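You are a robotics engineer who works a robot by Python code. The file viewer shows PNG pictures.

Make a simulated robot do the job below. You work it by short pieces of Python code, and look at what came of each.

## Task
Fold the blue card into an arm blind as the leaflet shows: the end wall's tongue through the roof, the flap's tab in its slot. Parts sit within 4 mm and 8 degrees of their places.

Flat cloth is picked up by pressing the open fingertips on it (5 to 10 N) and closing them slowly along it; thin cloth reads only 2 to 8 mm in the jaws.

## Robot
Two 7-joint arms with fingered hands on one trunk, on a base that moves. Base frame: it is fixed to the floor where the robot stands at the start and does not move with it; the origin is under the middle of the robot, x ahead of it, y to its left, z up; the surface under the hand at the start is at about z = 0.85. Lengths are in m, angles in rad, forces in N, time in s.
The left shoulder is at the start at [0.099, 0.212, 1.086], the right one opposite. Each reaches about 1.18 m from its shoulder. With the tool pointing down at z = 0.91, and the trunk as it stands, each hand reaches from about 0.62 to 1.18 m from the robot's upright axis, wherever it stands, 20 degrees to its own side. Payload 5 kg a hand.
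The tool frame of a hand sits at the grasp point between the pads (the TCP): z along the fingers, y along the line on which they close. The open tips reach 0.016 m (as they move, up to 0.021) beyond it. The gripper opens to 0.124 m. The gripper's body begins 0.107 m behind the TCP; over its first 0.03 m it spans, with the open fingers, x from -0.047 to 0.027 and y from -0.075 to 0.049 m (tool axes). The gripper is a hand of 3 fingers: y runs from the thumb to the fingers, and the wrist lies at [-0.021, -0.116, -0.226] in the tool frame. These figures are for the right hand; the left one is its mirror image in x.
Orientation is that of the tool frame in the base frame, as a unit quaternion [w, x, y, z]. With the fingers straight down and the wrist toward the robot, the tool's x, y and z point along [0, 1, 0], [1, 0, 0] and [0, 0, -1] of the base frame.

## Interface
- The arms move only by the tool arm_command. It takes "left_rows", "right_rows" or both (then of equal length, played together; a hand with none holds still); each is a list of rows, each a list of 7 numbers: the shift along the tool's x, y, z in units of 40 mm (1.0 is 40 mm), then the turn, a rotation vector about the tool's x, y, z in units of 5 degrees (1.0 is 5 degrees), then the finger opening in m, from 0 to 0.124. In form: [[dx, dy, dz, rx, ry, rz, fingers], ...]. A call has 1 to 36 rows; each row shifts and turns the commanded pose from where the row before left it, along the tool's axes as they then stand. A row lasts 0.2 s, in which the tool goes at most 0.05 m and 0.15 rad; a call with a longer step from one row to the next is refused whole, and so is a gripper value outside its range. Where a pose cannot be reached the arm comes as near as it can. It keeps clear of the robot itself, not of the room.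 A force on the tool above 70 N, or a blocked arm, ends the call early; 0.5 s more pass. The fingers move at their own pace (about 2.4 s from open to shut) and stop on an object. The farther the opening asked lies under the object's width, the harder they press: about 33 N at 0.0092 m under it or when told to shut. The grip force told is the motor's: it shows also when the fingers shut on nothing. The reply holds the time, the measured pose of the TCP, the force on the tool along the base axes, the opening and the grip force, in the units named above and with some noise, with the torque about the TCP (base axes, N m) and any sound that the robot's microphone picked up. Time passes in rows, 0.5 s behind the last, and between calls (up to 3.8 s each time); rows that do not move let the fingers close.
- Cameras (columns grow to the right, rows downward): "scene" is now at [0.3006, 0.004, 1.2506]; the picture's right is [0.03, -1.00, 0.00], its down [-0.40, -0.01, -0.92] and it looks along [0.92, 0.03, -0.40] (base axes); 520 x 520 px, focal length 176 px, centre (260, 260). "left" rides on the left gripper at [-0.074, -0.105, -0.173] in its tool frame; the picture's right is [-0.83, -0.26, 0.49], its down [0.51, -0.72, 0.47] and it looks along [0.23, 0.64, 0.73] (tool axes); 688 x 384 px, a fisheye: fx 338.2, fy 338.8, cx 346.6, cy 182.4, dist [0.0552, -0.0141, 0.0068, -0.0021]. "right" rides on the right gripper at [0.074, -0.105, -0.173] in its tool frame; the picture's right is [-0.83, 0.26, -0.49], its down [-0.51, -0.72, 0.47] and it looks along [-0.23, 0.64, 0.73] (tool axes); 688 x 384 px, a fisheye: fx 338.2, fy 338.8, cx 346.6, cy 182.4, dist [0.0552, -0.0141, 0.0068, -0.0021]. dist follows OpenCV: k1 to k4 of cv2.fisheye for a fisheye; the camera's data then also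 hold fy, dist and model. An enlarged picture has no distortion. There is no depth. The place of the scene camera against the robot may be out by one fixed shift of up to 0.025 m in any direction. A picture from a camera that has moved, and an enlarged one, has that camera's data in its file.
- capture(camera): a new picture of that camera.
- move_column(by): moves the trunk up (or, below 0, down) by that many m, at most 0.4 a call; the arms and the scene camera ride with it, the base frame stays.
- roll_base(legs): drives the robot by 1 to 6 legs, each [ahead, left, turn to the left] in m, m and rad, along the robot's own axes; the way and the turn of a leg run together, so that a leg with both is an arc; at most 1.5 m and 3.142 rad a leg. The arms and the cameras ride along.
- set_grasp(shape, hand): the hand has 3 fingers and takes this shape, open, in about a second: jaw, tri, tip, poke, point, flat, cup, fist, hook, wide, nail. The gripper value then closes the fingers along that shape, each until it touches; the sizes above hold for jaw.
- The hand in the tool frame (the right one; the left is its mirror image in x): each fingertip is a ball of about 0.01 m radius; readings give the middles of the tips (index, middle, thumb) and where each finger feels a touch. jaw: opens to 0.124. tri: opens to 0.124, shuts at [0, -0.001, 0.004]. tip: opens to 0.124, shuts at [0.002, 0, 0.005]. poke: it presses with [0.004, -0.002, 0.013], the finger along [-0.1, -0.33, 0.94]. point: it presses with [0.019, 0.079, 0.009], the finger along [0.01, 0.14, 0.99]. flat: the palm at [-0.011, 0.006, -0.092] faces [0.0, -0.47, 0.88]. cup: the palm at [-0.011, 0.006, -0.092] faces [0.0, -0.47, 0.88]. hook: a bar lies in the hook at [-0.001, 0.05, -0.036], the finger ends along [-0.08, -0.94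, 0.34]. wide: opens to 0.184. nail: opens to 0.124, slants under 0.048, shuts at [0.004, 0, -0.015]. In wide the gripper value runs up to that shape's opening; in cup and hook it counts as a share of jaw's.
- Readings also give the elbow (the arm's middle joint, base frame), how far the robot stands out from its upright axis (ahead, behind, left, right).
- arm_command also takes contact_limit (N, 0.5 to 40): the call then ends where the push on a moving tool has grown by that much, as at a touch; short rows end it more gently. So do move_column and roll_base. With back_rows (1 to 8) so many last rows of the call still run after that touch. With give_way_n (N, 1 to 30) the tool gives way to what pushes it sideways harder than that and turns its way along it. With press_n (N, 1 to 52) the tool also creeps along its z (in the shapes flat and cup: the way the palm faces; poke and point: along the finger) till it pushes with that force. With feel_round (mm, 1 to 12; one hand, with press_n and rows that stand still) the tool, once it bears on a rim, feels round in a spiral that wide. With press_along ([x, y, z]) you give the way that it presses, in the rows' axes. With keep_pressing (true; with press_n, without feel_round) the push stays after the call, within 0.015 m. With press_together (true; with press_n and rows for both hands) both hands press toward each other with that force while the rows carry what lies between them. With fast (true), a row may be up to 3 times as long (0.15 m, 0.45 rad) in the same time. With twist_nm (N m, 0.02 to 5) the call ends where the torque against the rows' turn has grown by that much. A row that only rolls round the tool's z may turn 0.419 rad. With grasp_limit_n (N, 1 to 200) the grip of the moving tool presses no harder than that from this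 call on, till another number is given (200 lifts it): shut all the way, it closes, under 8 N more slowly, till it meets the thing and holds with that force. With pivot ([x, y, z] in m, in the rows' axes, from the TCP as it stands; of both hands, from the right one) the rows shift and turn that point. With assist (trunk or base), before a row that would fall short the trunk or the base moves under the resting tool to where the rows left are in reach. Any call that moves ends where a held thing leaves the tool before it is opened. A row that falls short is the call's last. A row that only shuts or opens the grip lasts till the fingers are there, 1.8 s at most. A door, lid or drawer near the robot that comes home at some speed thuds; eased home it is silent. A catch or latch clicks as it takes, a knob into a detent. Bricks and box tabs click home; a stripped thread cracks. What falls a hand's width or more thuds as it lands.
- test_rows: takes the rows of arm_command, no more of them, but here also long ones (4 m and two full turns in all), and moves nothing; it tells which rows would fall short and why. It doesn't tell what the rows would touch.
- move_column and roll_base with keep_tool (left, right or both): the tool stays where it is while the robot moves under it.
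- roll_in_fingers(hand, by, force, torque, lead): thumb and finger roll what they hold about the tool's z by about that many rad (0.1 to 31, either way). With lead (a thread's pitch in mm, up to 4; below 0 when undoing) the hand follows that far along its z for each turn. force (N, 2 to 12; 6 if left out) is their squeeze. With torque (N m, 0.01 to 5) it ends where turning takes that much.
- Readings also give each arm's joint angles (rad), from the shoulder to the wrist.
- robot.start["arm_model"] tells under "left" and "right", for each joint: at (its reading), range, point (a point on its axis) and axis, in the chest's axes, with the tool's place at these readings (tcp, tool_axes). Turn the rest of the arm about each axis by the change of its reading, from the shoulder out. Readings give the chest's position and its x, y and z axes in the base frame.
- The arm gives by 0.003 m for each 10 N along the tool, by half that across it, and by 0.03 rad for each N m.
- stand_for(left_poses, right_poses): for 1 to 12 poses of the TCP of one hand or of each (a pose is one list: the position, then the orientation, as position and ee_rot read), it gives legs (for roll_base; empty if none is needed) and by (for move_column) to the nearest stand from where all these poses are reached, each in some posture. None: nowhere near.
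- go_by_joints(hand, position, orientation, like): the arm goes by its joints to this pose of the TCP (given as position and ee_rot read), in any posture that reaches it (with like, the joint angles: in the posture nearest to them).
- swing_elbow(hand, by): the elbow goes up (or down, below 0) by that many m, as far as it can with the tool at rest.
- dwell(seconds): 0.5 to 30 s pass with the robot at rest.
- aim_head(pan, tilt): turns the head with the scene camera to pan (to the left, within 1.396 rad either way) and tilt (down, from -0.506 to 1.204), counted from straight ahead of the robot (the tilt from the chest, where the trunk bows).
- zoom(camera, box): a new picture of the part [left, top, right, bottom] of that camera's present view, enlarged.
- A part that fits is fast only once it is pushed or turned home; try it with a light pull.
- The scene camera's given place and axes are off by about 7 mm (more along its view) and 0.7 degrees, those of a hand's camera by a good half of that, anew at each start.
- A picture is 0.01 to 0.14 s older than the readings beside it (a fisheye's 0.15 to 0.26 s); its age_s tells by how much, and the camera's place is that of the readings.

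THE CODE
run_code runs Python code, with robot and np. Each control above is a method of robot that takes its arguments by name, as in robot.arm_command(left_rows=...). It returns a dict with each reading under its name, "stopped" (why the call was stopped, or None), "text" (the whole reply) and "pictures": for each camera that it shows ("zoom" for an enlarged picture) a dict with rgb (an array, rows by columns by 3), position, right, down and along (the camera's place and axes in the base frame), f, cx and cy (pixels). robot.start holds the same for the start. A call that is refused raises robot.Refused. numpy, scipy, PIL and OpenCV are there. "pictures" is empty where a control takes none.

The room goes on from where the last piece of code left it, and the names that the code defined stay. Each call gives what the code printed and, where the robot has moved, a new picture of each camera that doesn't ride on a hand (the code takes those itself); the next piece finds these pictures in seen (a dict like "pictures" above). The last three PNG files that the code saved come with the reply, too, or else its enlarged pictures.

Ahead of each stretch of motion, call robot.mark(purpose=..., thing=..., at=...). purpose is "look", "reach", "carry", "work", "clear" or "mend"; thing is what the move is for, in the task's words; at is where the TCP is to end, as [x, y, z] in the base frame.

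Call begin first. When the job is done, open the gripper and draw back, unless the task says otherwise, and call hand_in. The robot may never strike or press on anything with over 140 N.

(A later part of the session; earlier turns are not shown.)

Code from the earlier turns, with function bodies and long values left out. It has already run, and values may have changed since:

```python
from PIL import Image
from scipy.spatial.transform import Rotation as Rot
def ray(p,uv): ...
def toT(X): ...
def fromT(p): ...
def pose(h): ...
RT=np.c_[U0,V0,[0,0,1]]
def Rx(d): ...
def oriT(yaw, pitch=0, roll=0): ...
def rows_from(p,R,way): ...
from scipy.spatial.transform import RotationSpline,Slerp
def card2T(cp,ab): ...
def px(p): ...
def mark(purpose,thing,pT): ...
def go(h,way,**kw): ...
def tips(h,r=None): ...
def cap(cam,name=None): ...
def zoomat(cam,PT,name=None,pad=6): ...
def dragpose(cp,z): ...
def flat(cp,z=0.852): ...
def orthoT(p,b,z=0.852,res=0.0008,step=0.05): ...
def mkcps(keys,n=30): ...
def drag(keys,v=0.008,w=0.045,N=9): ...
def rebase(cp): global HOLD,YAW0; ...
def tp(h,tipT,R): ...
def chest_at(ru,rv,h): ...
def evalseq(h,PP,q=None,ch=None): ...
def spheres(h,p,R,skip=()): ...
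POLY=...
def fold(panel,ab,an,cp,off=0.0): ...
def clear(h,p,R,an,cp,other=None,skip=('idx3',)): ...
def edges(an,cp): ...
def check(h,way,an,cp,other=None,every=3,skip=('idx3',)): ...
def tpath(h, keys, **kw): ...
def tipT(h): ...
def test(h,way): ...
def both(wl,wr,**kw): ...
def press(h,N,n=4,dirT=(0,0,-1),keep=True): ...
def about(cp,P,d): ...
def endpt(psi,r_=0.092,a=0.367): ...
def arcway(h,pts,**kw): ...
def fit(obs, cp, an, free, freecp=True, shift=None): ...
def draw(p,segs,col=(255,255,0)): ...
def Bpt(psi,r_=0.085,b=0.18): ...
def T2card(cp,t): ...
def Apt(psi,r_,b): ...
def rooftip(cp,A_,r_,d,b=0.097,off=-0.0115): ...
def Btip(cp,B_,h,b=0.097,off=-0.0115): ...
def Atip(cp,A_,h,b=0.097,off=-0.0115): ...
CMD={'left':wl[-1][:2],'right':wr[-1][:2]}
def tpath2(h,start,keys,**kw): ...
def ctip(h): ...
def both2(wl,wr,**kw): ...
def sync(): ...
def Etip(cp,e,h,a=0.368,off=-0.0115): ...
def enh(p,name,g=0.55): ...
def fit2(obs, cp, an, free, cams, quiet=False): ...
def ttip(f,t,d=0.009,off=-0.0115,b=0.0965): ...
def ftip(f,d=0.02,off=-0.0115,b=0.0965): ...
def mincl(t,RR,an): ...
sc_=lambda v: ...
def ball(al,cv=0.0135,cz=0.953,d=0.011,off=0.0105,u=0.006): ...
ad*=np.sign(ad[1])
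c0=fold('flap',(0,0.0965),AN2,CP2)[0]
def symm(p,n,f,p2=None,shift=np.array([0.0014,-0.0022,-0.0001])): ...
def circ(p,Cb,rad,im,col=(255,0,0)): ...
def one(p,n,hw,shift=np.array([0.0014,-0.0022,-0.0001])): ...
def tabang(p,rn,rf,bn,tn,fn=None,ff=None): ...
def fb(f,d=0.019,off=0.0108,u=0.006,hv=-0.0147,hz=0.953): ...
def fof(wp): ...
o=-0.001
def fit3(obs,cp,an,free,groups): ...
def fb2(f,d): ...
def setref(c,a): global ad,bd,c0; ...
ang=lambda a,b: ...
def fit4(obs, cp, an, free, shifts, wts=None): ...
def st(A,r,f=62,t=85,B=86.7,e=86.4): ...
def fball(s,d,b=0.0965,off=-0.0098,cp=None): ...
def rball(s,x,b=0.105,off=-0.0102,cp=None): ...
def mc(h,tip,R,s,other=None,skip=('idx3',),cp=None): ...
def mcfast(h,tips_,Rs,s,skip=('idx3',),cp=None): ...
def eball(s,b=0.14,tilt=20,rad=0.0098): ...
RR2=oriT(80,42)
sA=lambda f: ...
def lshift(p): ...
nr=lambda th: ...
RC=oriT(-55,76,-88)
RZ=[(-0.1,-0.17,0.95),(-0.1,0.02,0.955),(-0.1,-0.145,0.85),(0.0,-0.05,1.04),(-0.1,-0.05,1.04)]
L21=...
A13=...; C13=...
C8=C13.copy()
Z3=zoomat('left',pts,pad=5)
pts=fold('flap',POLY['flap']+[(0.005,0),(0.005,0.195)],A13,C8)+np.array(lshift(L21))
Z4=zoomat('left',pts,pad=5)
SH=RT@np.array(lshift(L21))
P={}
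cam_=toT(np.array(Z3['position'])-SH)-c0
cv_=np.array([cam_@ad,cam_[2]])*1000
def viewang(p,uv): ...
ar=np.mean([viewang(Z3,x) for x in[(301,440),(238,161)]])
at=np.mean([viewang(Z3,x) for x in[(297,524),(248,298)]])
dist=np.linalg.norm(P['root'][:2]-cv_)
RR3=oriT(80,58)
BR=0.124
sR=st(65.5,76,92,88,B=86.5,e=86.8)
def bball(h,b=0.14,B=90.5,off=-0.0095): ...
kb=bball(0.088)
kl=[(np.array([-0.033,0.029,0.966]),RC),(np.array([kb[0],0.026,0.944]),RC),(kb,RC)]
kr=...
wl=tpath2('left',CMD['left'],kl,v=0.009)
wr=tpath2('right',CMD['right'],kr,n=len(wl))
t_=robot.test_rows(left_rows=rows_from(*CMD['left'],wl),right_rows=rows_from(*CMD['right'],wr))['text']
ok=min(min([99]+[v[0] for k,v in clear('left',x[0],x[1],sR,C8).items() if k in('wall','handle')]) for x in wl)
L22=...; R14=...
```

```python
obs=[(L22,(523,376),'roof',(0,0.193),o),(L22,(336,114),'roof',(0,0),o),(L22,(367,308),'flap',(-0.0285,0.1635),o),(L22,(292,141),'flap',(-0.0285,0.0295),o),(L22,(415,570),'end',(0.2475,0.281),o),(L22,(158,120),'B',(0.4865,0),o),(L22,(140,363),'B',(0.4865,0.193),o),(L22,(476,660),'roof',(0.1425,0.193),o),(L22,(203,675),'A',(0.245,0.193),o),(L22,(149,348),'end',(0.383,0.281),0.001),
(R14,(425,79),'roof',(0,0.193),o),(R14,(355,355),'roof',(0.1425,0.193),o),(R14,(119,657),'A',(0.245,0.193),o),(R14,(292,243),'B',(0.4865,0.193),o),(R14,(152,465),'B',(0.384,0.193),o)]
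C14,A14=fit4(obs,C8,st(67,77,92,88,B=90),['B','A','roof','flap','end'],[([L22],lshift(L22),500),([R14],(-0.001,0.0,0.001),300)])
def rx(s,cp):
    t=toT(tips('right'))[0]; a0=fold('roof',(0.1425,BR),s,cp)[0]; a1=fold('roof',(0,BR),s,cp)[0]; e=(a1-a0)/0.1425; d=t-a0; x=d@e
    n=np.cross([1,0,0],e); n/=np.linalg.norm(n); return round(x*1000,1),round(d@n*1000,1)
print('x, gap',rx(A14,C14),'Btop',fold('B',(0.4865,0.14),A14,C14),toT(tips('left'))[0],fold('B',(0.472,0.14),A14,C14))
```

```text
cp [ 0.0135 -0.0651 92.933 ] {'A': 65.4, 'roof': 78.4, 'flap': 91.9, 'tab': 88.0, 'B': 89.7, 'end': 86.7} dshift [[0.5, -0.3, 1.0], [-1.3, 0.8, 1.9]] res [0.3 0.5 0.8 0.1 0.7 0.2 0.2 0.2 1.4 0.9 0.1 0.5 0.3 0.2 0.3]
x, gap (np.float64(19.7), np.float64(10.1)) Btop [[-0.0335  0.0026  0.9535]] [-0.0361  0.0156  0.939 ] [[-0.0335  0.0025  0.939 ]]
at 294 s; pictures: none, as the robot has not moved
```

```python
C8=np.array([0.0133,-0.0640,92.9]); CMD['right']=pose('right')
k0=ctip('right'); tg=np.array([0,np.cos(np.radians(37)),np.sin(np.radians(37))])
k1=k0+0.003*nr(37)-0.003*tg; k2=k0+0.0008*nr(37)-0.007*tg
mark('mend',"the roof's wall",k2)
r=both2(None,tpath2('right',CMD['right'],[(k1,RR3),(k2,RR3)],n=3))
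base=rball(st(65.5,77),0.0125,BR); off_=ctip('right')-base; print('off',off_)
kr=[(rball(st(A_,r_),x_,BR)+off_*np.array([1,1,1]),RR3) for A_,r_,x_ in[(66,78,0.0123),(72,79.5,0.011),(78,79.5,0.010),(84,79.5,0.009)]]
wr=tpath2('right',CMD['right'],kr,n=11); wr=[CMD['right']+(0.0,)]*2+wr
mark('mend',"the roof's wall",kr[-1][0])
r=both2(None,wr,press_n=1.2,press_along=[float(x) for x in RR3.T@np.array([0,0,-1.0])])
BY=[(-0.1,0.02,0.92),(-0.1,-0.03,1.0),(0.1,0.02,0.94),(0.1,-0.03,1.0),(-0.1,-0.15,0.95),(-0.1,-0.14,0.85)]
L23=zoomat('left',BY); enh(L23,'L23.png',0.55)
RZ=[(-0.1,-0.15,0.95),(-0.1,0.02,0.955),(-0.1,-0.145,0.85),(0.0,-0.02,1.0),(-0.1,-0.02,1.0),(0,-0.16,0.96)]
R15=zoomat('right',RZ); enh(R15,'R15.png',0.6)
```

```text
t 294.7 stopped: None
left T [-0.0397  0.0195  0.9355] F_T [-0.799   0.7626  0.1   ] gap 0.0 elbowT [-0.6953  0.0514  1.0095] q [0.778, 0.923, -0.661, 1.763, 2.222, -0.438, 0.075]
right T [-0.006  -0.1813  0.9592] F_T [ 0.4225 -1.0916  1.1   ] gap 0.0001 elbowT [ 0.0653 -0.8567  1.0708] q [1.052, 1.035, -1.312, 2.225, -1.164, -0.51, 2.063]
  | right_touch: [[0.0058, 0.0019, 0.0132], -, -]
  | right joints allow a turn about the tool's z of: [2.793, -1.92]
  | stops so far: 1
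left meas-cmd [-0.001   0.0013  0.0002] tip [-0.0361  0.0156  0.9391] 
right meas-cmd [-0.0003 -0.0013 -0.0009] tip [-0.0089 -0.1758  0.9579] 
off [-0.0003 -0.0018 -0.0009]
t 297.7 stopped: None
left T [-0.0396  0.0196  0.9355] F_T [-0.1316  0.1506  0.3   ] gap 0.0 elbowT [-0.6953  0.0514  1.0095] q [0.778, 0.923, -0.661, 1.763, 2.222, -0.438, 0.075]
right T [-0.0077 -0.1469  0.9666] F_T [0.1887 0.696  2.8   ] gap 0.0001 elbowT [ 0.0697 -0.8244  1.0599] q [1.098, 0.963, -1.319, 2.196, -1.054, -0.513, 1.963]
  | right_touch: [[0.0051, -0.0045, 0.0091], -, -]
  | right joints allow a turn about the tool's z of: [2.793, -1.92]
  | stops so far: 1
left meas-cmd [-0.0009  0.0014  0.0002] tip [-0.0361  0.0157  0.9391] 
right meas-cmd [-0.0003 -0.0006  0.0012] tip [-0.0116 -0.1416  0.9659]
at 298 s; pictures: scene, L23.png, R15.png
```

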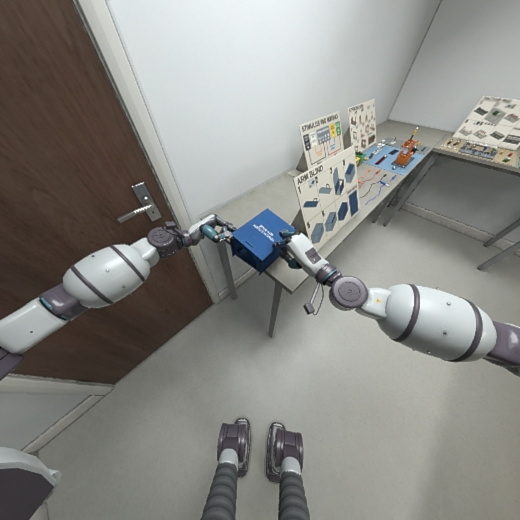

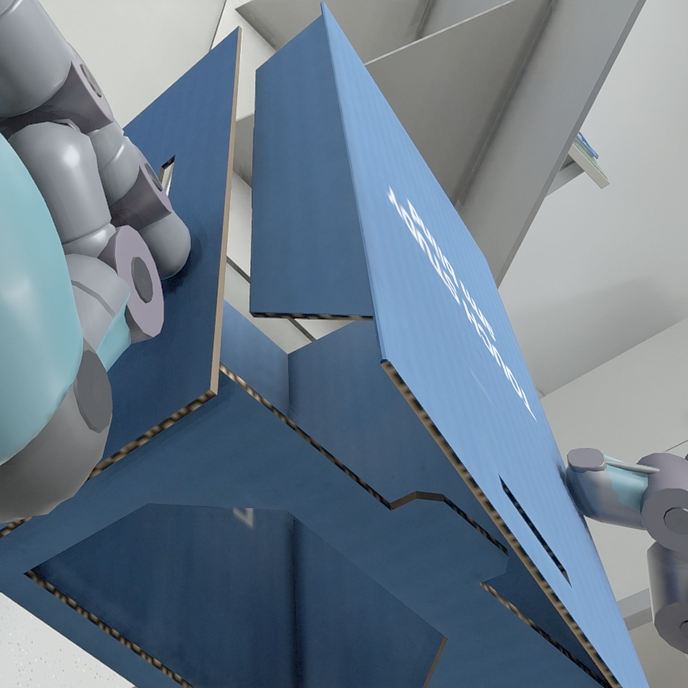

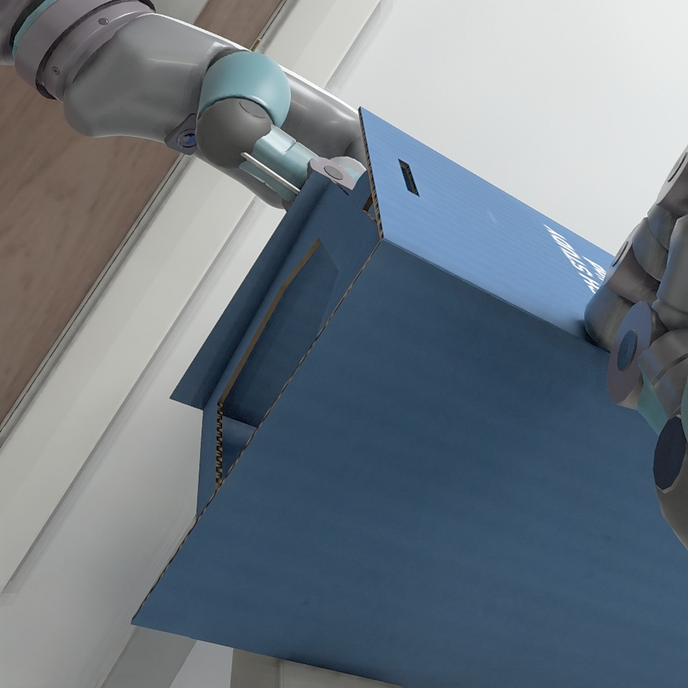

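```python
obs=[(L23,(384,360),'roof',(0,0.193),o),(L23,(323,2),'roof',(0,0),o),(L23,(250,312),'flap',(-0.0285,0.1635),o),(L23,(256,69),'flap',(-0.0285,0.0295),o),(L23,(238,27),'B',(0.4865,0),o),(L23,(209,390),'B',(0.4865,0.193),o),(L23,(222,364),'end',(0.383,0.281),0.001),(L23,(288,353),'floor',(0.246,0),0.001),
(R15,(360,106),'roof',(0,0.193),o),(R15,(383,237),'roof',(0.1425,0.193),o),(R15,(131,623),'A',(0.245,0.193),o),(R15,(312,171),'B',(0.4865,0.193),o),(R15,(169,398),'B',(0.384,0.193),o)]
C15,A15=fit4(obs,C8,st(82,82,92,88,B=90),['B','A','roof','flap','end'],[([L23],lshift(L23),500),([R15],(-0.001,0.0,0.001),300)])
def rep(s,cp):
    print('theta',round(180-s['A']-s['roof'],1),'x, gap',rx(s,cp))
    B_=fold('B',(0.4865,0.14),s,cp)[0]; print('Btop',B_,'ball-B',(toT(tips('left'))[0]-B_)*1000)
    for n_,pn,ab in [('hinge','flap',(0,0.14)),('edge','flap',(-0.0285,0.14)),('tabtip','tab',(-0.042,0.14))]: print(n_,'rel B top',((fold(pn,ab,s,cp)[0]-B_)*1000).round(1))
rep(A15,C15)
```

```text
cp [ 0.0142 -0.065  92.8164] {'A': 81.9, 'roof': 85.6, 'flap': 91.5, 'tab': 88.0, 'B': 89.9, 'end': 87.0} dshift [[0.6, -0.7, 0.4], [-1.7, 2.1, 0.4]] res [0.4 0.7 0.4 0.2 0.3 0.4 0.7 0.3 0.2 0.6 0.6 0.9 0.6]
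theta 12.5 x, gap (np.float64(11.3), np.float64(11.3))
Btop [-0.0327  0.0025  0.9535] ball-B [ -3.3986  13.1906 -14.4181]
hinge rel B top [  0.7 -14.4  29.8]
edge rel B top [ 0.4 -9.   1.8]
tabtip rel B top [  1. -21.  -2.]
at 298 s; pictures: none, as the robot has not moved
```

```python
k=ctip('right')+np.array([0,0.0095,0.0017])
wr=tpath2('right',CMD['right'],[(ctip('right')+np.array([0,0.003,0.0011]),RR3),(k,RR3)],n=5)
mark('mend',"the roof's wall",k)
r=both2(None,wr+[wr[-1]]*2)
BY2=[(-0.095,0.012,0.94),(-0.095,-0.03,1.0),(0.1,0.012,0.94),(0.1,-0.02,0.99),(-0.095,-0.06,0.95)]
L24=zoomat('left',BY2); enh(L24,'L24.png',0.5)
R16=zoomat('right',RZ); enh(R16,'R16.png',0.6)
```

```text
t 299.5 stopped: None
left T [-0.0397  0.0196  0.9357] F_T [-0.3844  1.656  -1.    ] gap 0.0 elbowT [-0.6953  0.0514  1.0095] q [0.778, 0.923, -0.661, 1.763, 2.222, -0.438, 0.075]
right T [-0.008  -0.1387  0.969 ] F_T [ 0.2718 -1.2232  1.7   ] gap 0.0001 elbowT [ 0.0732 -0.8179  1.0556] q [1.108, 0.948, -1.321, 2.185, -1.03, -0.513, 1.941]
  | left_mean force: [0.09, 0.25, 0.1]
  | right_mean force: [-0.15, -0.54, 1.05]
  | right_touch: [[0.0045, -0.0056, 0.0094], -, -]
  | right joints allow a turn about the tool's z of: [2.793, -0.524]
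  | stops so far: 1
left meas-cmd [-0.001   0.0014  0.0004] tip [-0.0347  0.0169  0.9383] [-0.0967  0.2475  0.1   ]
right meas-cmd [-0.0007 -0.002   0.0019] tip [-0.0126 -0.1344  0.9666] [ 0.2423 -0.5054  1.05  ]
at 300 s; pictures: scene, L24.png, R16.png
```

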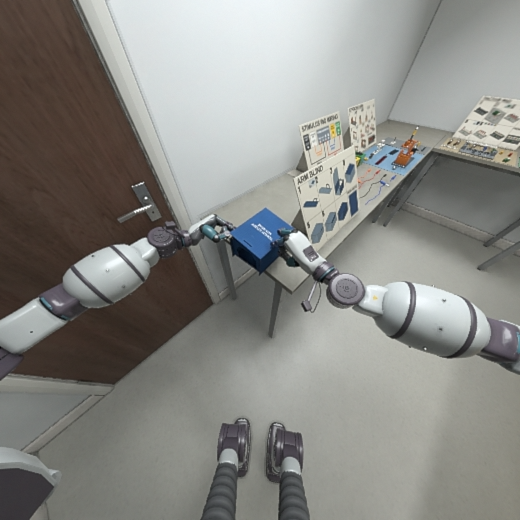

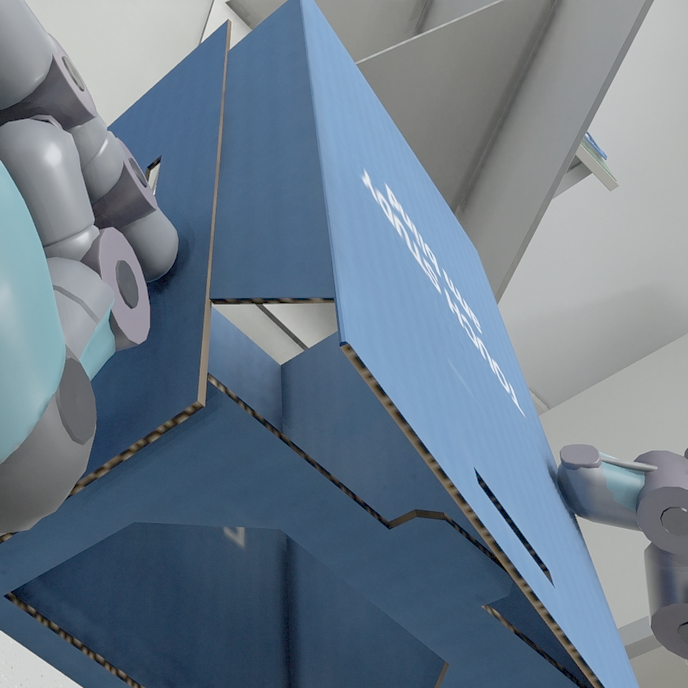

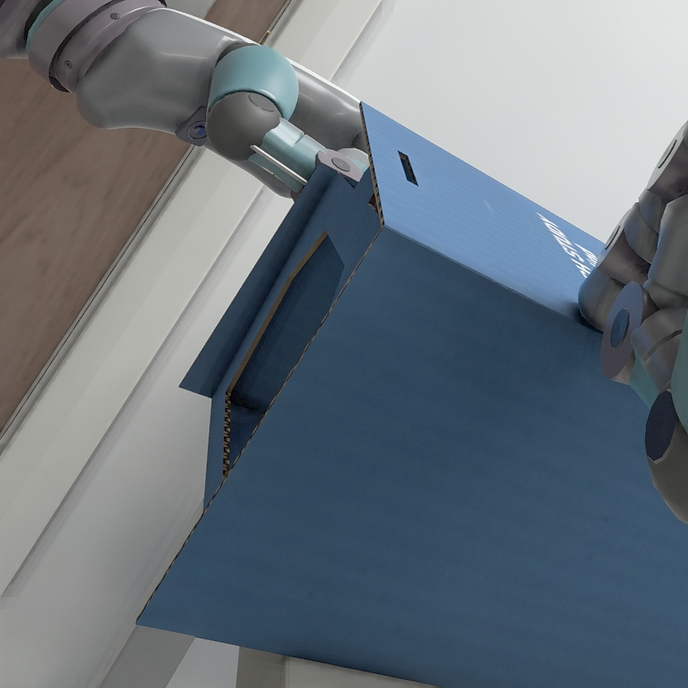

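```python
Z5=zoomat('left',[(-0.09,0.008,0.947),(-0.09,-0.008,0.985),(-0.045,0.008,0.947),(-0.045,-0.008,0.985)],pad=3); enh(Z5,'Z5.png',0.5)
obs=[(L24,(342,343),'roof',(0,0.193),o),(L24,(211,298),'flap',(-0.0285,0.1635),o),(L24,(227,19),'B',(0.4865,0),o),(L24,(196,403),'B',(0.4865,0.193),o),(L24,(209,374),'end',(0.383,0.281),0.001),(L24,(282,365),'floor',(0.246,0),0.001),
(R16,(360,101),'roof',(0,0.193),o),(R16,(384,225),'roof',(0.1425,0.193),o),(R16,(136,624),'A',(0.245,0.193),o),(R16,(319,164),'B',(0.4865,0.193),o),(R16,(178,386),'B',(0.384,0.193),o)]
C16,A16=fit4(obs,C8,st(86,82,92,88,B=90),['B','A','roof','flap','end'],[([L24],lshift(L24),500),([R16],(-0.001,0.0,0.001),300)]); rep(A16,C16)
```

```text
cp [ 0.0136 -0.0651 92.8581] {'A': 87.4, 'roof': 80.8, 'flap': 92.6, 'tab': 88.0, 'B': 89.4, 'end': 87.4} dshift [[0.2, -0.5, 0.9], [-0.6, 1.6, 0.8]] res [0.3 0.3 0.3 0.2 0.  0.2 0.3 0.7 0.4 0.9 0.5]
theta 11.8 x, gap (np.float64(8.7), np.float64(11.7))
Btop [-0.0334  0.0032  0.9535] ball-B [ -1.3509  13.7684 -15.2448]
hinge rel B top [ 0.3 -5.1 29. ]
edge rel B top [ 0.  -0.6  0.8]
tabtip rel B top [  0.6 -12.6  -2.6]
at 300 s; pictures: Z5.png
```

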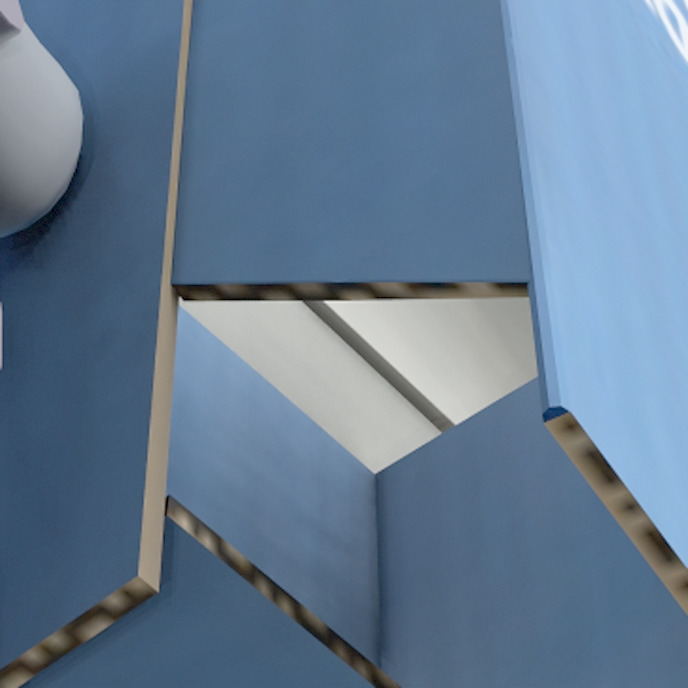

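```python
k=ctip('right')+np.array([0,0.0003,0.0009])
wr=tpath2('right',CMD['right'],[(k,RR3)],n=2)
mark('mend',"the roof's wall",k)
r=both2(None,wr+[wr[-1]]*2)
Z5=zoomat('left',[(-0.09,0.008,0.947),(-0.09,-0.008,0.985),(-0.045,0.008,0.947),(-0.045,-0.008,0.985)],pad=3); enh(Z5,'Z5.png',0.5)
L24=zoomat('left',BY2); enh(L24,'L24.png',0.5)
```

```text
t 300.4 stopped: None
left T [-0.0397  0.0197  0.9356] F_T [-0.6302  0.1134  0.9   ] gap 0.0 elbowT [-0.6953  0.0514  1.0095] q [0.778, 0.923, -0.661, 1.761, 2.222, -0.438, 0.075]
right T [-0.0078 -0.1387  0.9687] F_T [-0.019  -0.2822  1.    ] gap 0.0001 elbowT [ 0.0761 -0.8154  1.0551] q [1.11, 0.944, -1.321, 2.185, -1.025, -0.513, 1.939]
  | left_mean force: [0.4, 0.34, -0.14]
  | left_touch: [[-0.0064, -0.0032, 0.0114], -, -]
  | right_mean force: [-0.02, -0.74, 1.14]
  | right_touch: [[0.0051, -0.005, 0.0094], -, -]
  | right joints allow a turn about the tool's z of: [2.793, -0.524]
  | stops so far: 1
left meas-cmd [-0.001   0.0014  0.0003] tip [-0.036   0.0157  0.9397] [ 0.0776  0.5192 -0.14  ]
right meas-cmd [-0.0004 -0.0022  0.0007] tip [-0.0124 -0.1344  0.9663] [ 0.4718 -0.5705  1.14  ]
at 300 s; pictures: scene, Z5.png, L24.png
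```

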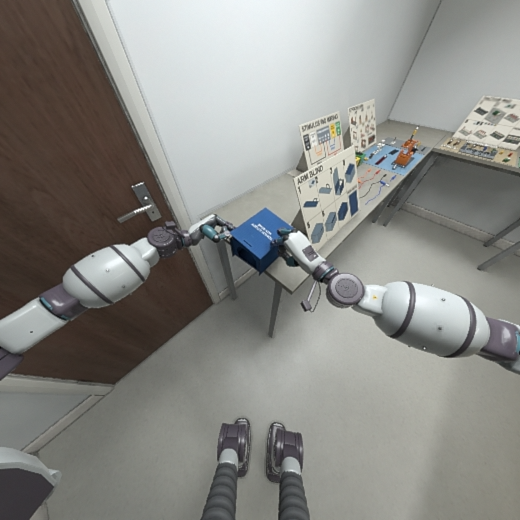

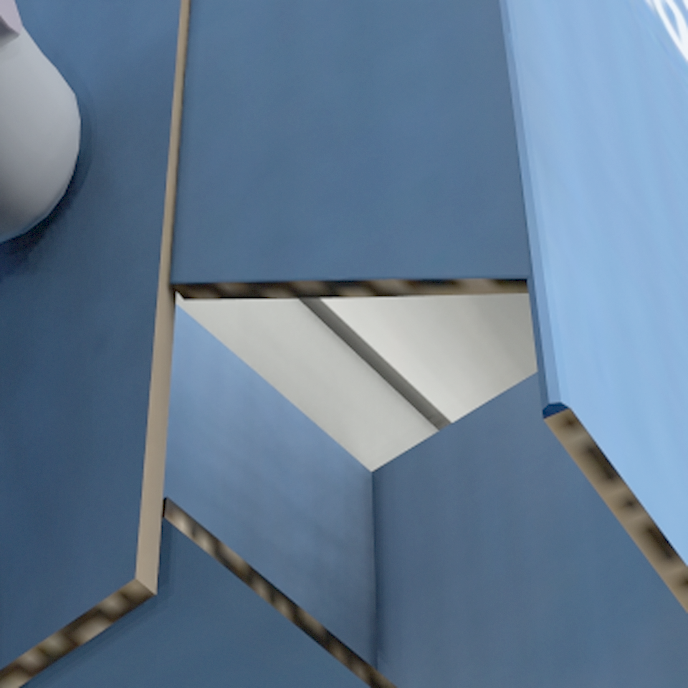

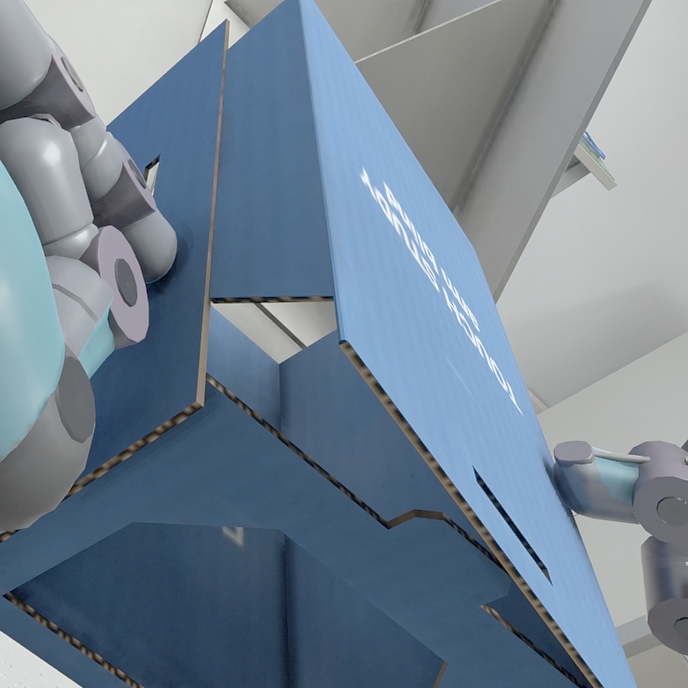

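```python
k=ctip('right')+np.array([0,-0.0006,0.0014])
wr=tpath2('right',CMD['right'],[(k,RR3)],n=3)
mark('mend',"the roof's wall",k)
r=both2(None,wr+[wr[-1]]*1)
Z5=zoomat('left',[(-0.09,0.008,0.947),(-0.09,-0.008,0.985),(-0.045,0.008,0.947),(-0.045,-0.008,0.985)],pad=3); enh(Z5,'Z5.png',0.5)
L24=zoomat('left',BY2); enh(L24,'L24.png',0.5)
```

```text
t 301.3 stopped: None
left T [-0.0396  0.0196  0.9356] F_T [-0.3099  0.6588  0.5   ] gap 0.0 elbowT [-0.6953  0.0514  1.0095] q [0.778, 0.923, -0.661, 1.763, 2.222, -0.438, 0.075]
right T [-0.0073 -0.1381  0.9696] F_T [-0.3679 -1.2509  1.3   ] gap 0.0001 elbowT [ 0.0737 -0.8155  1.0557] q [1.112, 0.946, -1.321, 2.187, -1.021, -0.513, 1.936]
  | right_touch: [[0.0053, -0.0063, 0.0103], -, -]
  | right joints allow a turn about the tool's z of: [2.793, -0.524]
  | stops so far: 1
left meas-cmd [-0.0009  0.0014  0.0003] tip [-0.0359  0.0157  0.9397] 
right meas-cmd [ 0.0001 -0.001   0.0002] tip [-0.0118 -0.1338  0.9672]
at 301 s; pictures: scene, Z5.png, L24.png
```

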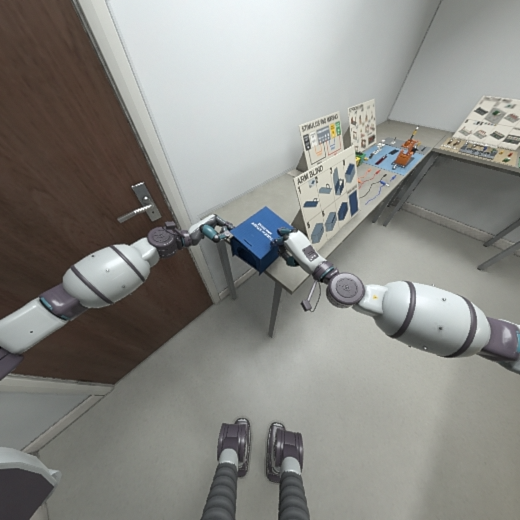

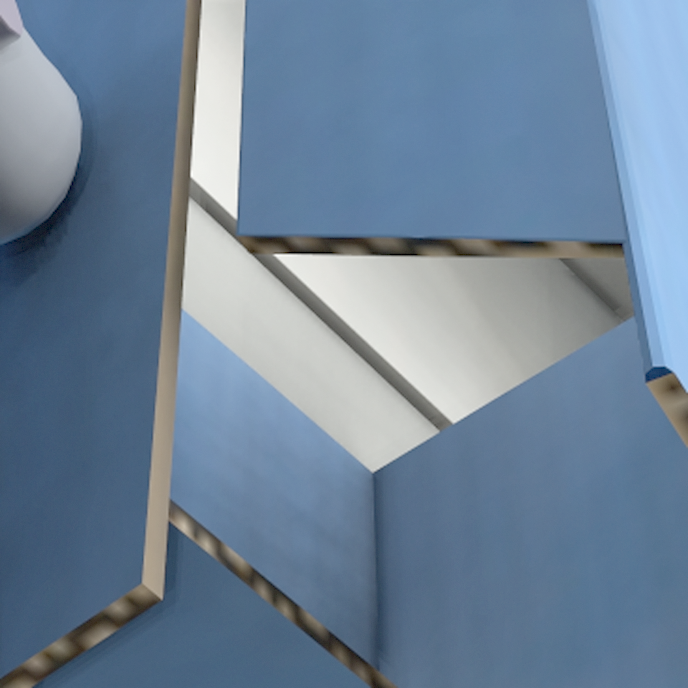

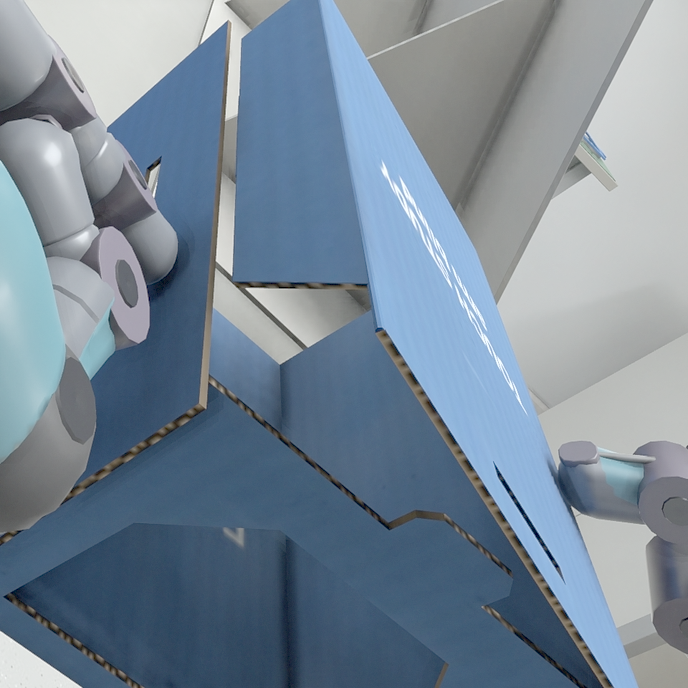

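```python
k0=ctip('right'); k=k0+np.array([0,0.008,-0.0009])
wr=tpath2('right',CMD['right'],[(k0+np.array([0,0.0045,-0.0002]),RR3),(k,RR3)],n=5)
mark('mend',"the roof's wall",k)
r=both2(None,wr+[wr[-1]]*2)
Z5=zoomat('left',[(-0.09,0.016,0.947),(-0.09,-0.008,0.985),(-0.045,0.016,0.947),(-0.045,-0.008,0.985)],pad=3); enh(Z5,'Z5.png',0.5)
L25=zoomat('left',BY2); enh(L25,'L25.png',0.5)
R17=zoomat('right',RZ); enh(R17,'R17.png',0.6)
```

```text
t 303.0 stopped: None
left T [-0.0397  0.0197  0.9356] F_T [-0.1974  0.2259 -0.6   ] gap 0.0 elbowT [-0.6953  0.0514  1.0095] q [0.778, 0.923, -0.661, 1.761, 2.222, -0.438, 0.075]
right T [-0.007  -0.1311  0.9688] F_T [ 0.4328  0.1125 -0.2   ] gap 0.0001 elbowT [ 0.0736 -0.8092  1.0534] q [1.119, 0.929, -1.323, 2.175, -1.007, -0.513, 1.92]
  | left_mean force: [0.29, 0.18, -0.23]
  | left_touch: [[-0.0063, -0.0027, 0.012], -, -]
  | right_mean force: [-0.51, -0.19, 0.58]
  | right_touch: [[0.0048, -0.0067, 0.0103], -, -]
  | right joints allow a turn about the tool's z of: [2.793, -0.524]
  | stops so far: 1
left meas-cmd [-0.001   0.0014  0.0003] tip [-0.036   0.0157  0.9397] [ 0.1     0.3264 -0.23  ]
right meas-cmd [ 0.0004 -0.002   0.0003] tip [-0.0112 -0.1255  0.9676] [-0.2591 -0.4786  0.58  ]
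at 303 s; pictures: scene, Z5.png, L25.png, R17.png
```

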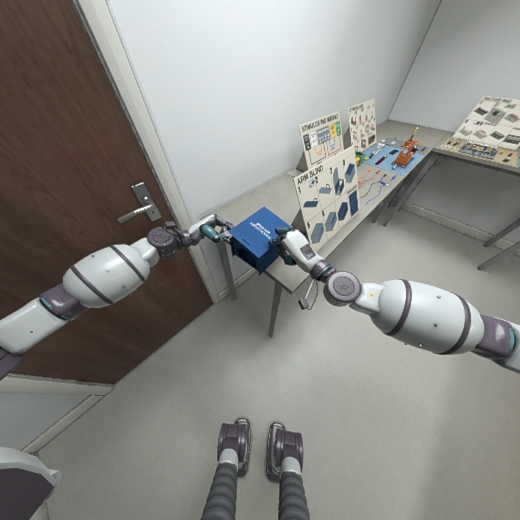

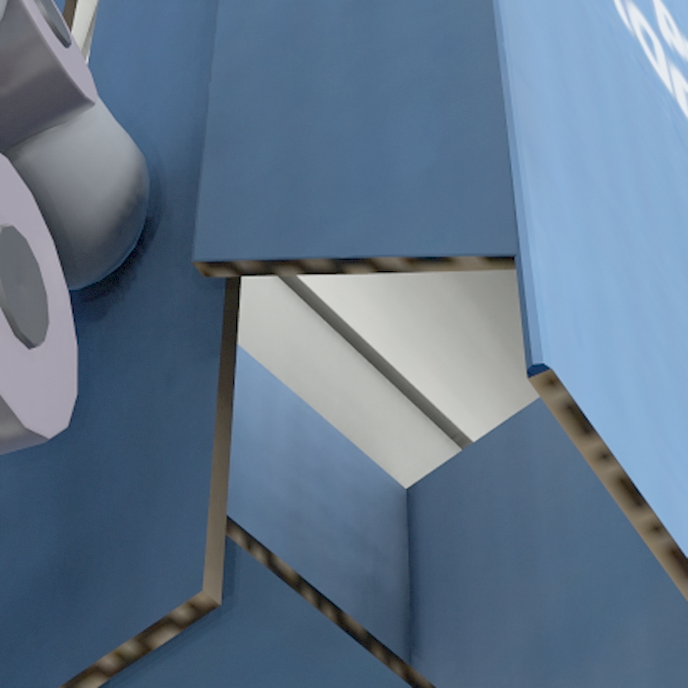

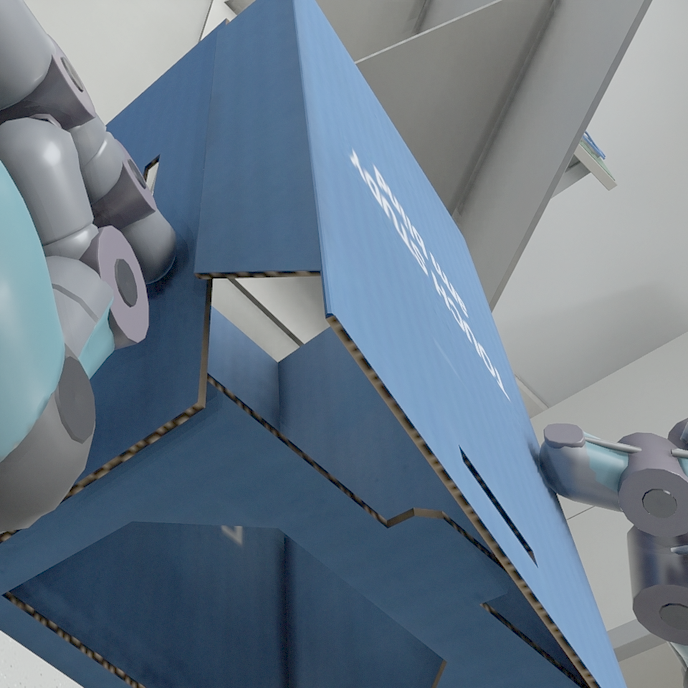

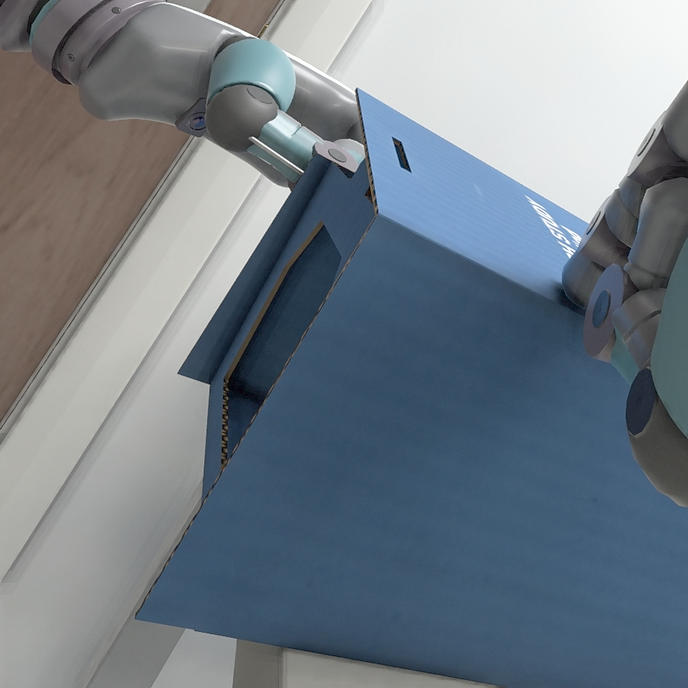

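```python
obs=[(Z5,(531,374),'roof',(0,0.193),o),(Z5,(193,262),'flap',(-0.0285,0.1635),o),(L25,(227,19),'B',(0.4865,0),o),(Z5,(203,589),'B',(0.4865,0.193),o),(Z5,(229,517),'end',(0.383,0.281),0.001),(Z5,(407,488),'floor',(0.246,0),0.001),(L25,(213,38),'flap',(-0.0285,0.0295),o),
(R17,(356,88),'roof',(0,0.193),o),(R17,(377,211),'roof',(0.1425,0.193),o),(R17,(134,618),'A',(0.245,0.193),o),(R17,(315,152),'B',(0.4865,0.193),o),(R17,(177,373),'B',(0.384,0.193),o)]
C17,A17=fit4(obs,C8,st(90,77,92,88,B=90),['B','A','roof','flap','end'],[([L25,Z5],lshift(L25),500),([R17],(-0.001,0.0,0.001),300)]); rep(A17,C17)
im=np.ascontiguousarray(np.asarray(Z5['rgb']).astype(np.uint8))
circ(Z5,tips('left')[0]+RT@np.array(lshift(Z5)),0.0095,im); 
Bc=fold('B',(0.384+0.088,0.1425),A17,C17,-0.0008)[0]; circ(Z5,fromT(Bc+np.array(lshift(Z5))),0.0005,im,(255,255,0))
Image.fromarray(im).save('d2.png'); print(r['left_fingertips'], toT(r['left_position']+pose('left')[1]@np.array(r['left_touch'][0])))
```

```text
cp [ 0.0144 -0.0649 93.0121] {'A': 90.4, 'roof': 77.4, 'flap': 91.7, 'tab': 88.0, 'B': 90.0, 'end': 87.0} dshift [[0.9, -0.4, 0.3], [-3.0, 1.2, 1.8]] res [0.2 0.7 0.6 0.3 0.4 0.6 1.5 0.2 0.6 0.6 0.7 0.6]
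theta 12.2 x, gap (np.float64(12.3), np.float64(11.8))
Btop [-0.0327  0.0022  0.9535] ball-B [ -3.3333  13.5222 -13.83  ]
hinge rel B top [-0.1  1.  30.2]
edge rel B top [-0.3  6.3  2.2]
tabtip rel B top [ 0.3 -5.7 -1.5]
[[-0.0052, 0.0009, 0.0042], [0.0136, -0.0047, -0.0562], [-0.0079, -0.0038, -0.0497]] [-0.0345  0.0072  0.9388]
at 303 s; pictures: d2.png
```

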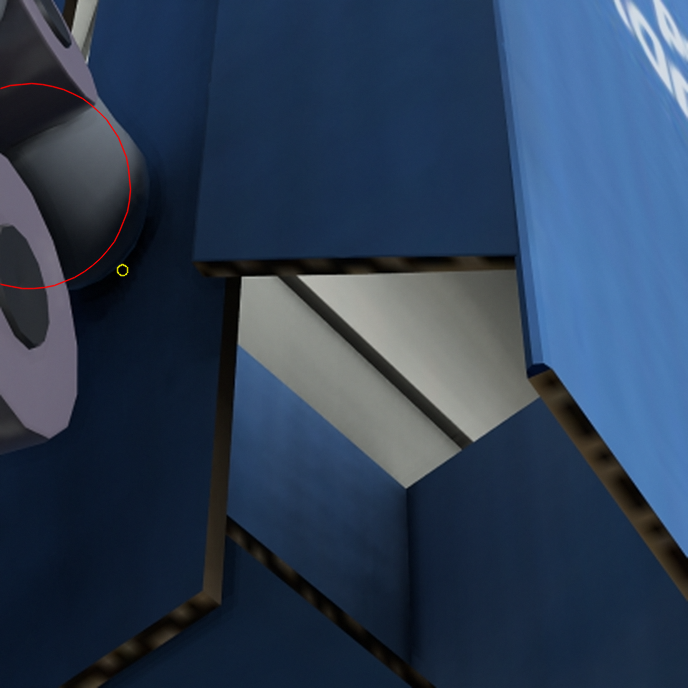

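```python
RR4=oriT(80,44)
k0=ctip('right'); tg=np.array([0.0015,np.cos(np.radians(11.8)),np.sin(np.radians(11.8))])
k=k0+0.032*tg+np.array([0,0,-0.0025])
wr=tpath2('right',CMD['right'],[(k0+0.004*tg+np.array([0,0,-0.0012]),Slerp([0,1],Rot.from_matrix([RR3,RR4]))([0.1]).as_matrix()[0]),(k,RR4)],n=10)
check('right',wr,A17,C17,every=3)
print(robot.test_rows(right_rows=rows_from(*CMD['right'],wr))['text'][:60])
mark('mend',"the roof",k)
r=both2(None,wr+[wr[-1]]*2,contact_limit=6)
ZB=[(-0.09,0.022,0.94),(-0.09,-0.008,0.985),(-0.03,0.022,0.94),(-0.03,-0.008,0.985)]
Z6=zoomat('left',ZB,pad=3); enh(Z6,'Z6.png',0.5)
L26=zoomat('left',BY2); enh(L26,'L26.png',0.5)
R18=zoomat('right',RZ); enh(R18,'R18.png',0.6)
```

```text
0 [-0.011 -0.122  0.967] {'A': (23, 'th2'), 'roof': (23, 'th2'), 'end': (41, 'th2')}
3 [-0.011 -0.111  0.967] {'A': (16, 'th2'), 'roof': (16, 'th2'), 'end': (36, 'th2')}
6 [-0.011 -0.1    0.969] {'A': (14, 'th2'), 'roof': (14, 'th2'), 'end': (36, 'th2')}
9 [-0.011 -0.093  0.972] {'A': (16, 'th2'), 'roof': (16, 'th2'), 'end': (39, 'th1')}
every row is in reach
right fingertips at the last pose, as 
t 304.7 stopped: stopped in row 6 (right hand): the force on the tool changed by as much as was asked; the commanded pose now lies on the row's line, as far along as the tool got
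left T [-0.0389  0.0197  0.9363] F_T [-0.187  1.43   0.1  ] gap 0.0 elbowT [-0.6953  0.0514  1.0095] q [0.778, 0.925, -0.66, 1.761, 2.224, -0.44, 0.075]
right T [-0.0093 -0.1181  0.9708] F_T [ 0.2251 -0.8656  3.1   ] gap 0.0001 elbowT [ 0.0965 -0.7878  1.0783] q [1.25, 0.918, -1.412, 2.19, -0.723, -0.539, 1.73]
  | left_touch: [[-0.0057, -0.0041, 0.0111], -, -]
  | right_touch: [[0.0055, -0.0049, 0.0082], -, -]
  | right joints allow a turn about the tool's z of: [2.269, -4.887]
  | stops so far: 1
  | stopped in row 6 (right hand): the force on the tool changed by as much as was asked; the commanded pose now lies on the row's line, as far along as the tool got
left meas-cmd [-0.0002  0.0014  0.001 ] tip [-0.0352  0.0157  0.9404] 
right meas-cmd [-0.0021 -0.0207 -0.0027] tip [-0.0134 -0.1136  0.9684]
at 305 s; pictures: scene, Z6.png, L26.png, R18.png
```

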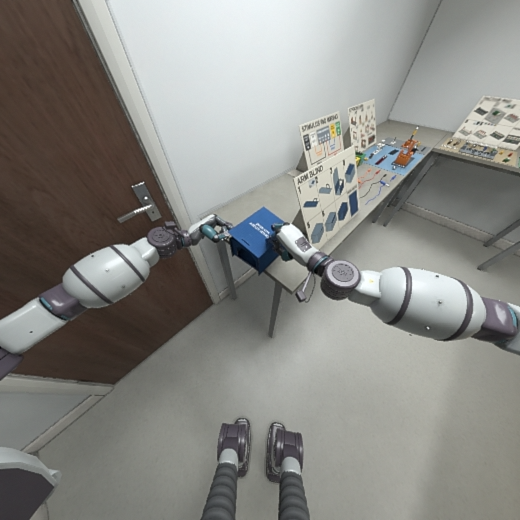

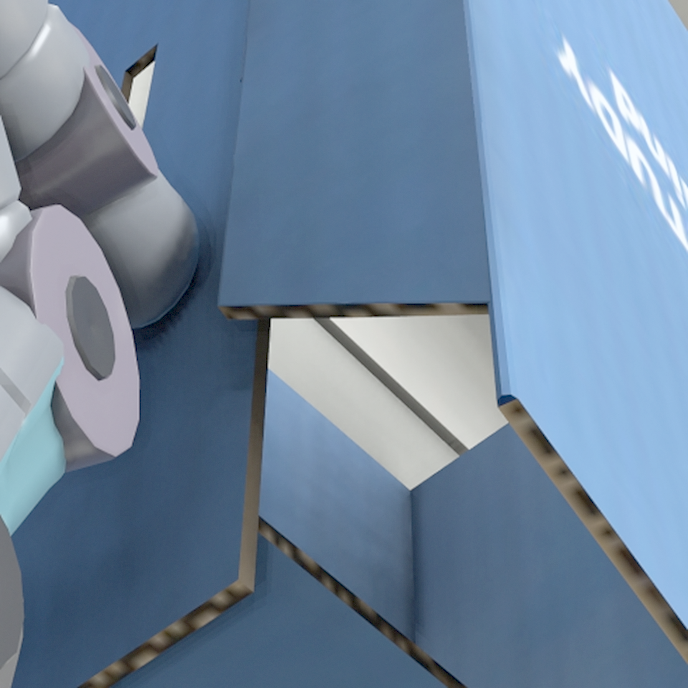

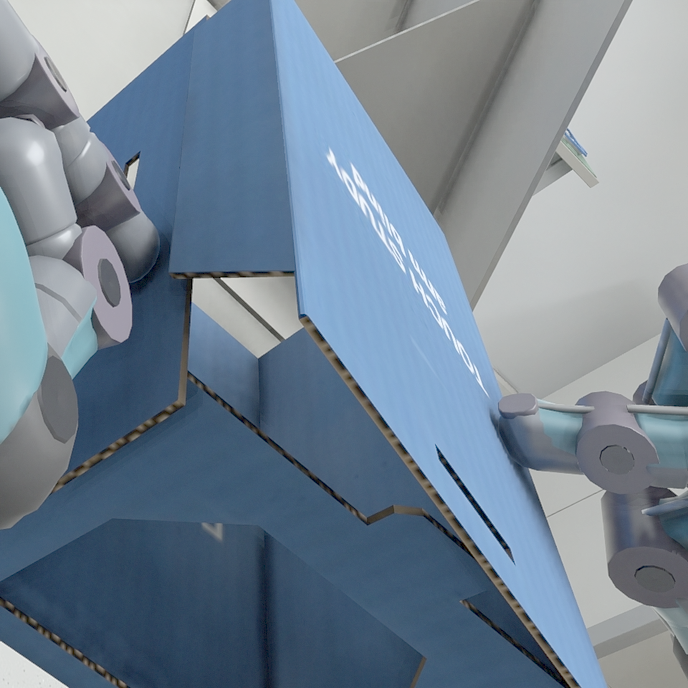

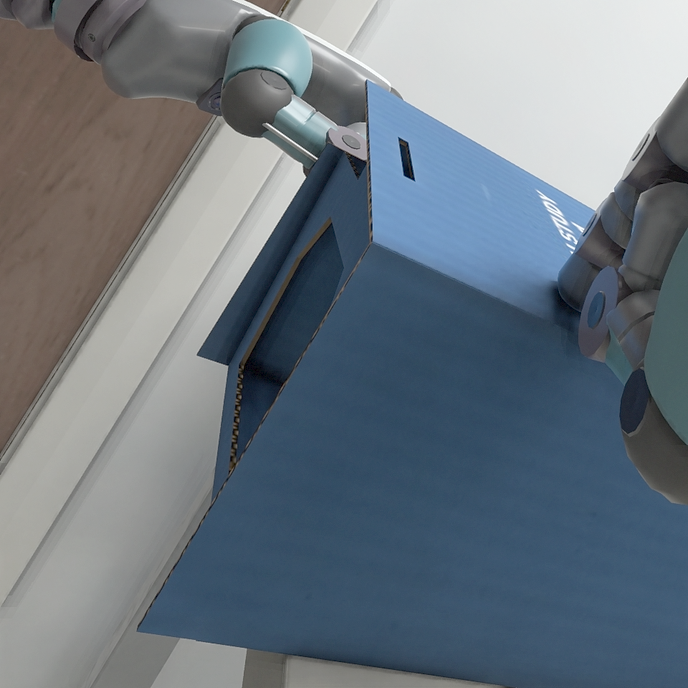

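```python
obs=[(Z6,(501,403),'roof',(0,0.193),o),(Z6,(219,306),'flap',(-0.0285,0.1635),o),(L26,(207,13),'B',(0.4865,0),o),(Z6,(238,580),'B',(0.4865,0.193),o),(Z6,(261,520),'end',(0.383,0.281),0.001),(Z6,(410,490),'floor',(0.246,0),0.001),(L26,(193,26),'flap',(-0.0285,0.0295),o),
(R18,(366,80),'roof',(0,0.193),o),(R18,(372,242),'roof',(0.1425,0.193),o),(R18,(136,630),'A',(0.245,0.193),o),(R18,(197,355),'B',(0.384,0.193),o)]
C18,A18=fit4(obs,C17,st(90,78,92,88,B=90),['B','A','roof','flap','end'],[([L26,Z6],lshift(L26),500),([R18],(-0.002,0.001,0.001),300)]); rep(A18,C18)
print(toT(r['left_position']+pose('left')[1]@np.array(r['left_touch'][0])),toT(tips('left'))[0])
RP=oriT(-58,98,-126)
rv=Rot.from_matrix(RT.T@RP@RC.T@RT).as_rotvec(); print('turn in T',np.degrees(rv))
Cf=C18+np.array([0,0.0037,0]); 
for s,t_ in[(st(90.4,76.8,92,B=90),-18),(st(90.4,77,62,B=86.5),17),(st(90.4,81.9,76,B=90),17)]:
    C8=Cf; R_=RC if t_<0 else RP; print(mcfast('left',eball(s,0.143,tilt=t_),[R_],s),eball(s,0.143,tilt=t_))
```

```text
cp [ 0.0134 -0.0611 93.2716] {'A': 90.6, 'roof': 77.4, 'flap': 90.0, 'tab': 88.0, 'B': 90.0, 'end': 87.0} dshift [[-0.1, 0.4, 0.0], [0.4, -1.2, 0.4]] res [0.7 0.3 0.8 0.5 0.4 1.4 0.5 0.1 0.6 0.4 0.6]
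theta 12.0 x, gap (np.float64(20.3), np.float64(10.9))
Btop [-0.034   0.0058  0.9535] ball-B [ -1.2657   9.9901 -13.13  ]
hinge rel B top [-0.1  1.4 29.7]
edge rel B top [-0.4  7.4  1.8]
tabtip rel B top [ 0.3 -4.5 -2.2]
[-0.0354  0.0073  0.939 ] [-0.0352  0.0157  0.9404]
turn in T [-38.7333  20.1407  -0.8528]
[(14, 'B', 'th1', 61)] [-0.0373  0.0179  0.9477]
[(15, 'flap', 'idx2', 34)] [-0.038   0.0254  0.9533]
[(15, 'flap', 'idx2', 28)] [-0.0377  0.0195  0.9366]
at 305 s; pictures: none, as the robot has not moved
```

```python
C8=C18+np.array([0,0.0005,0]); CMD['right']=pose('right')
k=ctip('left')+np.array([0,0.001,0.0062])
mark('mend',"the flap's edge",k)
r=both2(tpath2('left',CMD['left'],[(k,RC)],n=3),None)
mark('mend',"the roof",tipT('right'))
r=press('right',13,n=5); print(toT(tips('right'))[0],toT(tips('left'))[0],r.get('left_touch'),r['left_fingertips'][0])
Z7=zoomat('left',ZB,pad=3); enh(Z7,'Z7.png',0.5)
L27=zoomat('left',BY2); enh(L27,'L27.png',0.5)
```

```text
t 305.9 stopped: None
left T [-0.0381  0.0226  0.9418] F_T [ 0.1601  0.2727 -0.3   ] gap 0.0 elbowT [-0.6932  0.055   1.0154] q [0.787, 0.93, -0.661, 1.765, 2.22, -0.44, 0.087]
right T [-0.0085 -0.1172  0.969 ] F_T [-0.3679 -1.2509  2.6   ] gap 0.0001 elbowT [ 0.0987 -0.7844  1.0801] q [1.271, 0.918, -1.429, 2.194, -0.684, -0.545, 1.703]
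  | left_touch: [[-0.0059, -0.0043, 0.0106], -, -]
  | right_touch: [[0.0034, -0.0017, 0.0104], -, -]
  | left joints allow a turn about the tool's z of: [2.967, -3.316]
  | stops so far: 1
left meas-cmd [0.0006 0.0034 0.0003] tip [-0.0339  0.019   0.9445] 
right meas-cmd [ 0.0008  0.0009 -0.0018] tip [-0.0109 -0.1101  0.9686] 
t 307.4 stopped: None
right T [-0.0089 -0.1173  0.9664] F_T [ 1.1946 -0.1515 15.1   ] gap 0.0001 elbowT [ 0.0935 -0.7856  1.0769] q [1.251, 0.915, -1.415, 2.187, -0.707, -0.539, 1.714]
  | left_mean force: [0.77, 0.7, -0.01]
  | left_touch: [[-0.0072, -0.002, 0.0106], -, -]
  | right_mean force: [-1.3, -1.05, 9.52]
  | right_touch: [[0.0037, -0.0012, 0.0096], -, -]
  | right joints allow a turn about the tool's z of: [2.269, -4.887]
  | stops so far: 1
[-0.0113 -0.1102  0.9661] [-0.0341  0.0202  0.944 ] [[-0.0072, -0.002, 0.0106], None, None] [-0.0032, 0.0025, 0.0037]
at 307 s; pictures: scene, Z7.png, L27.png
```

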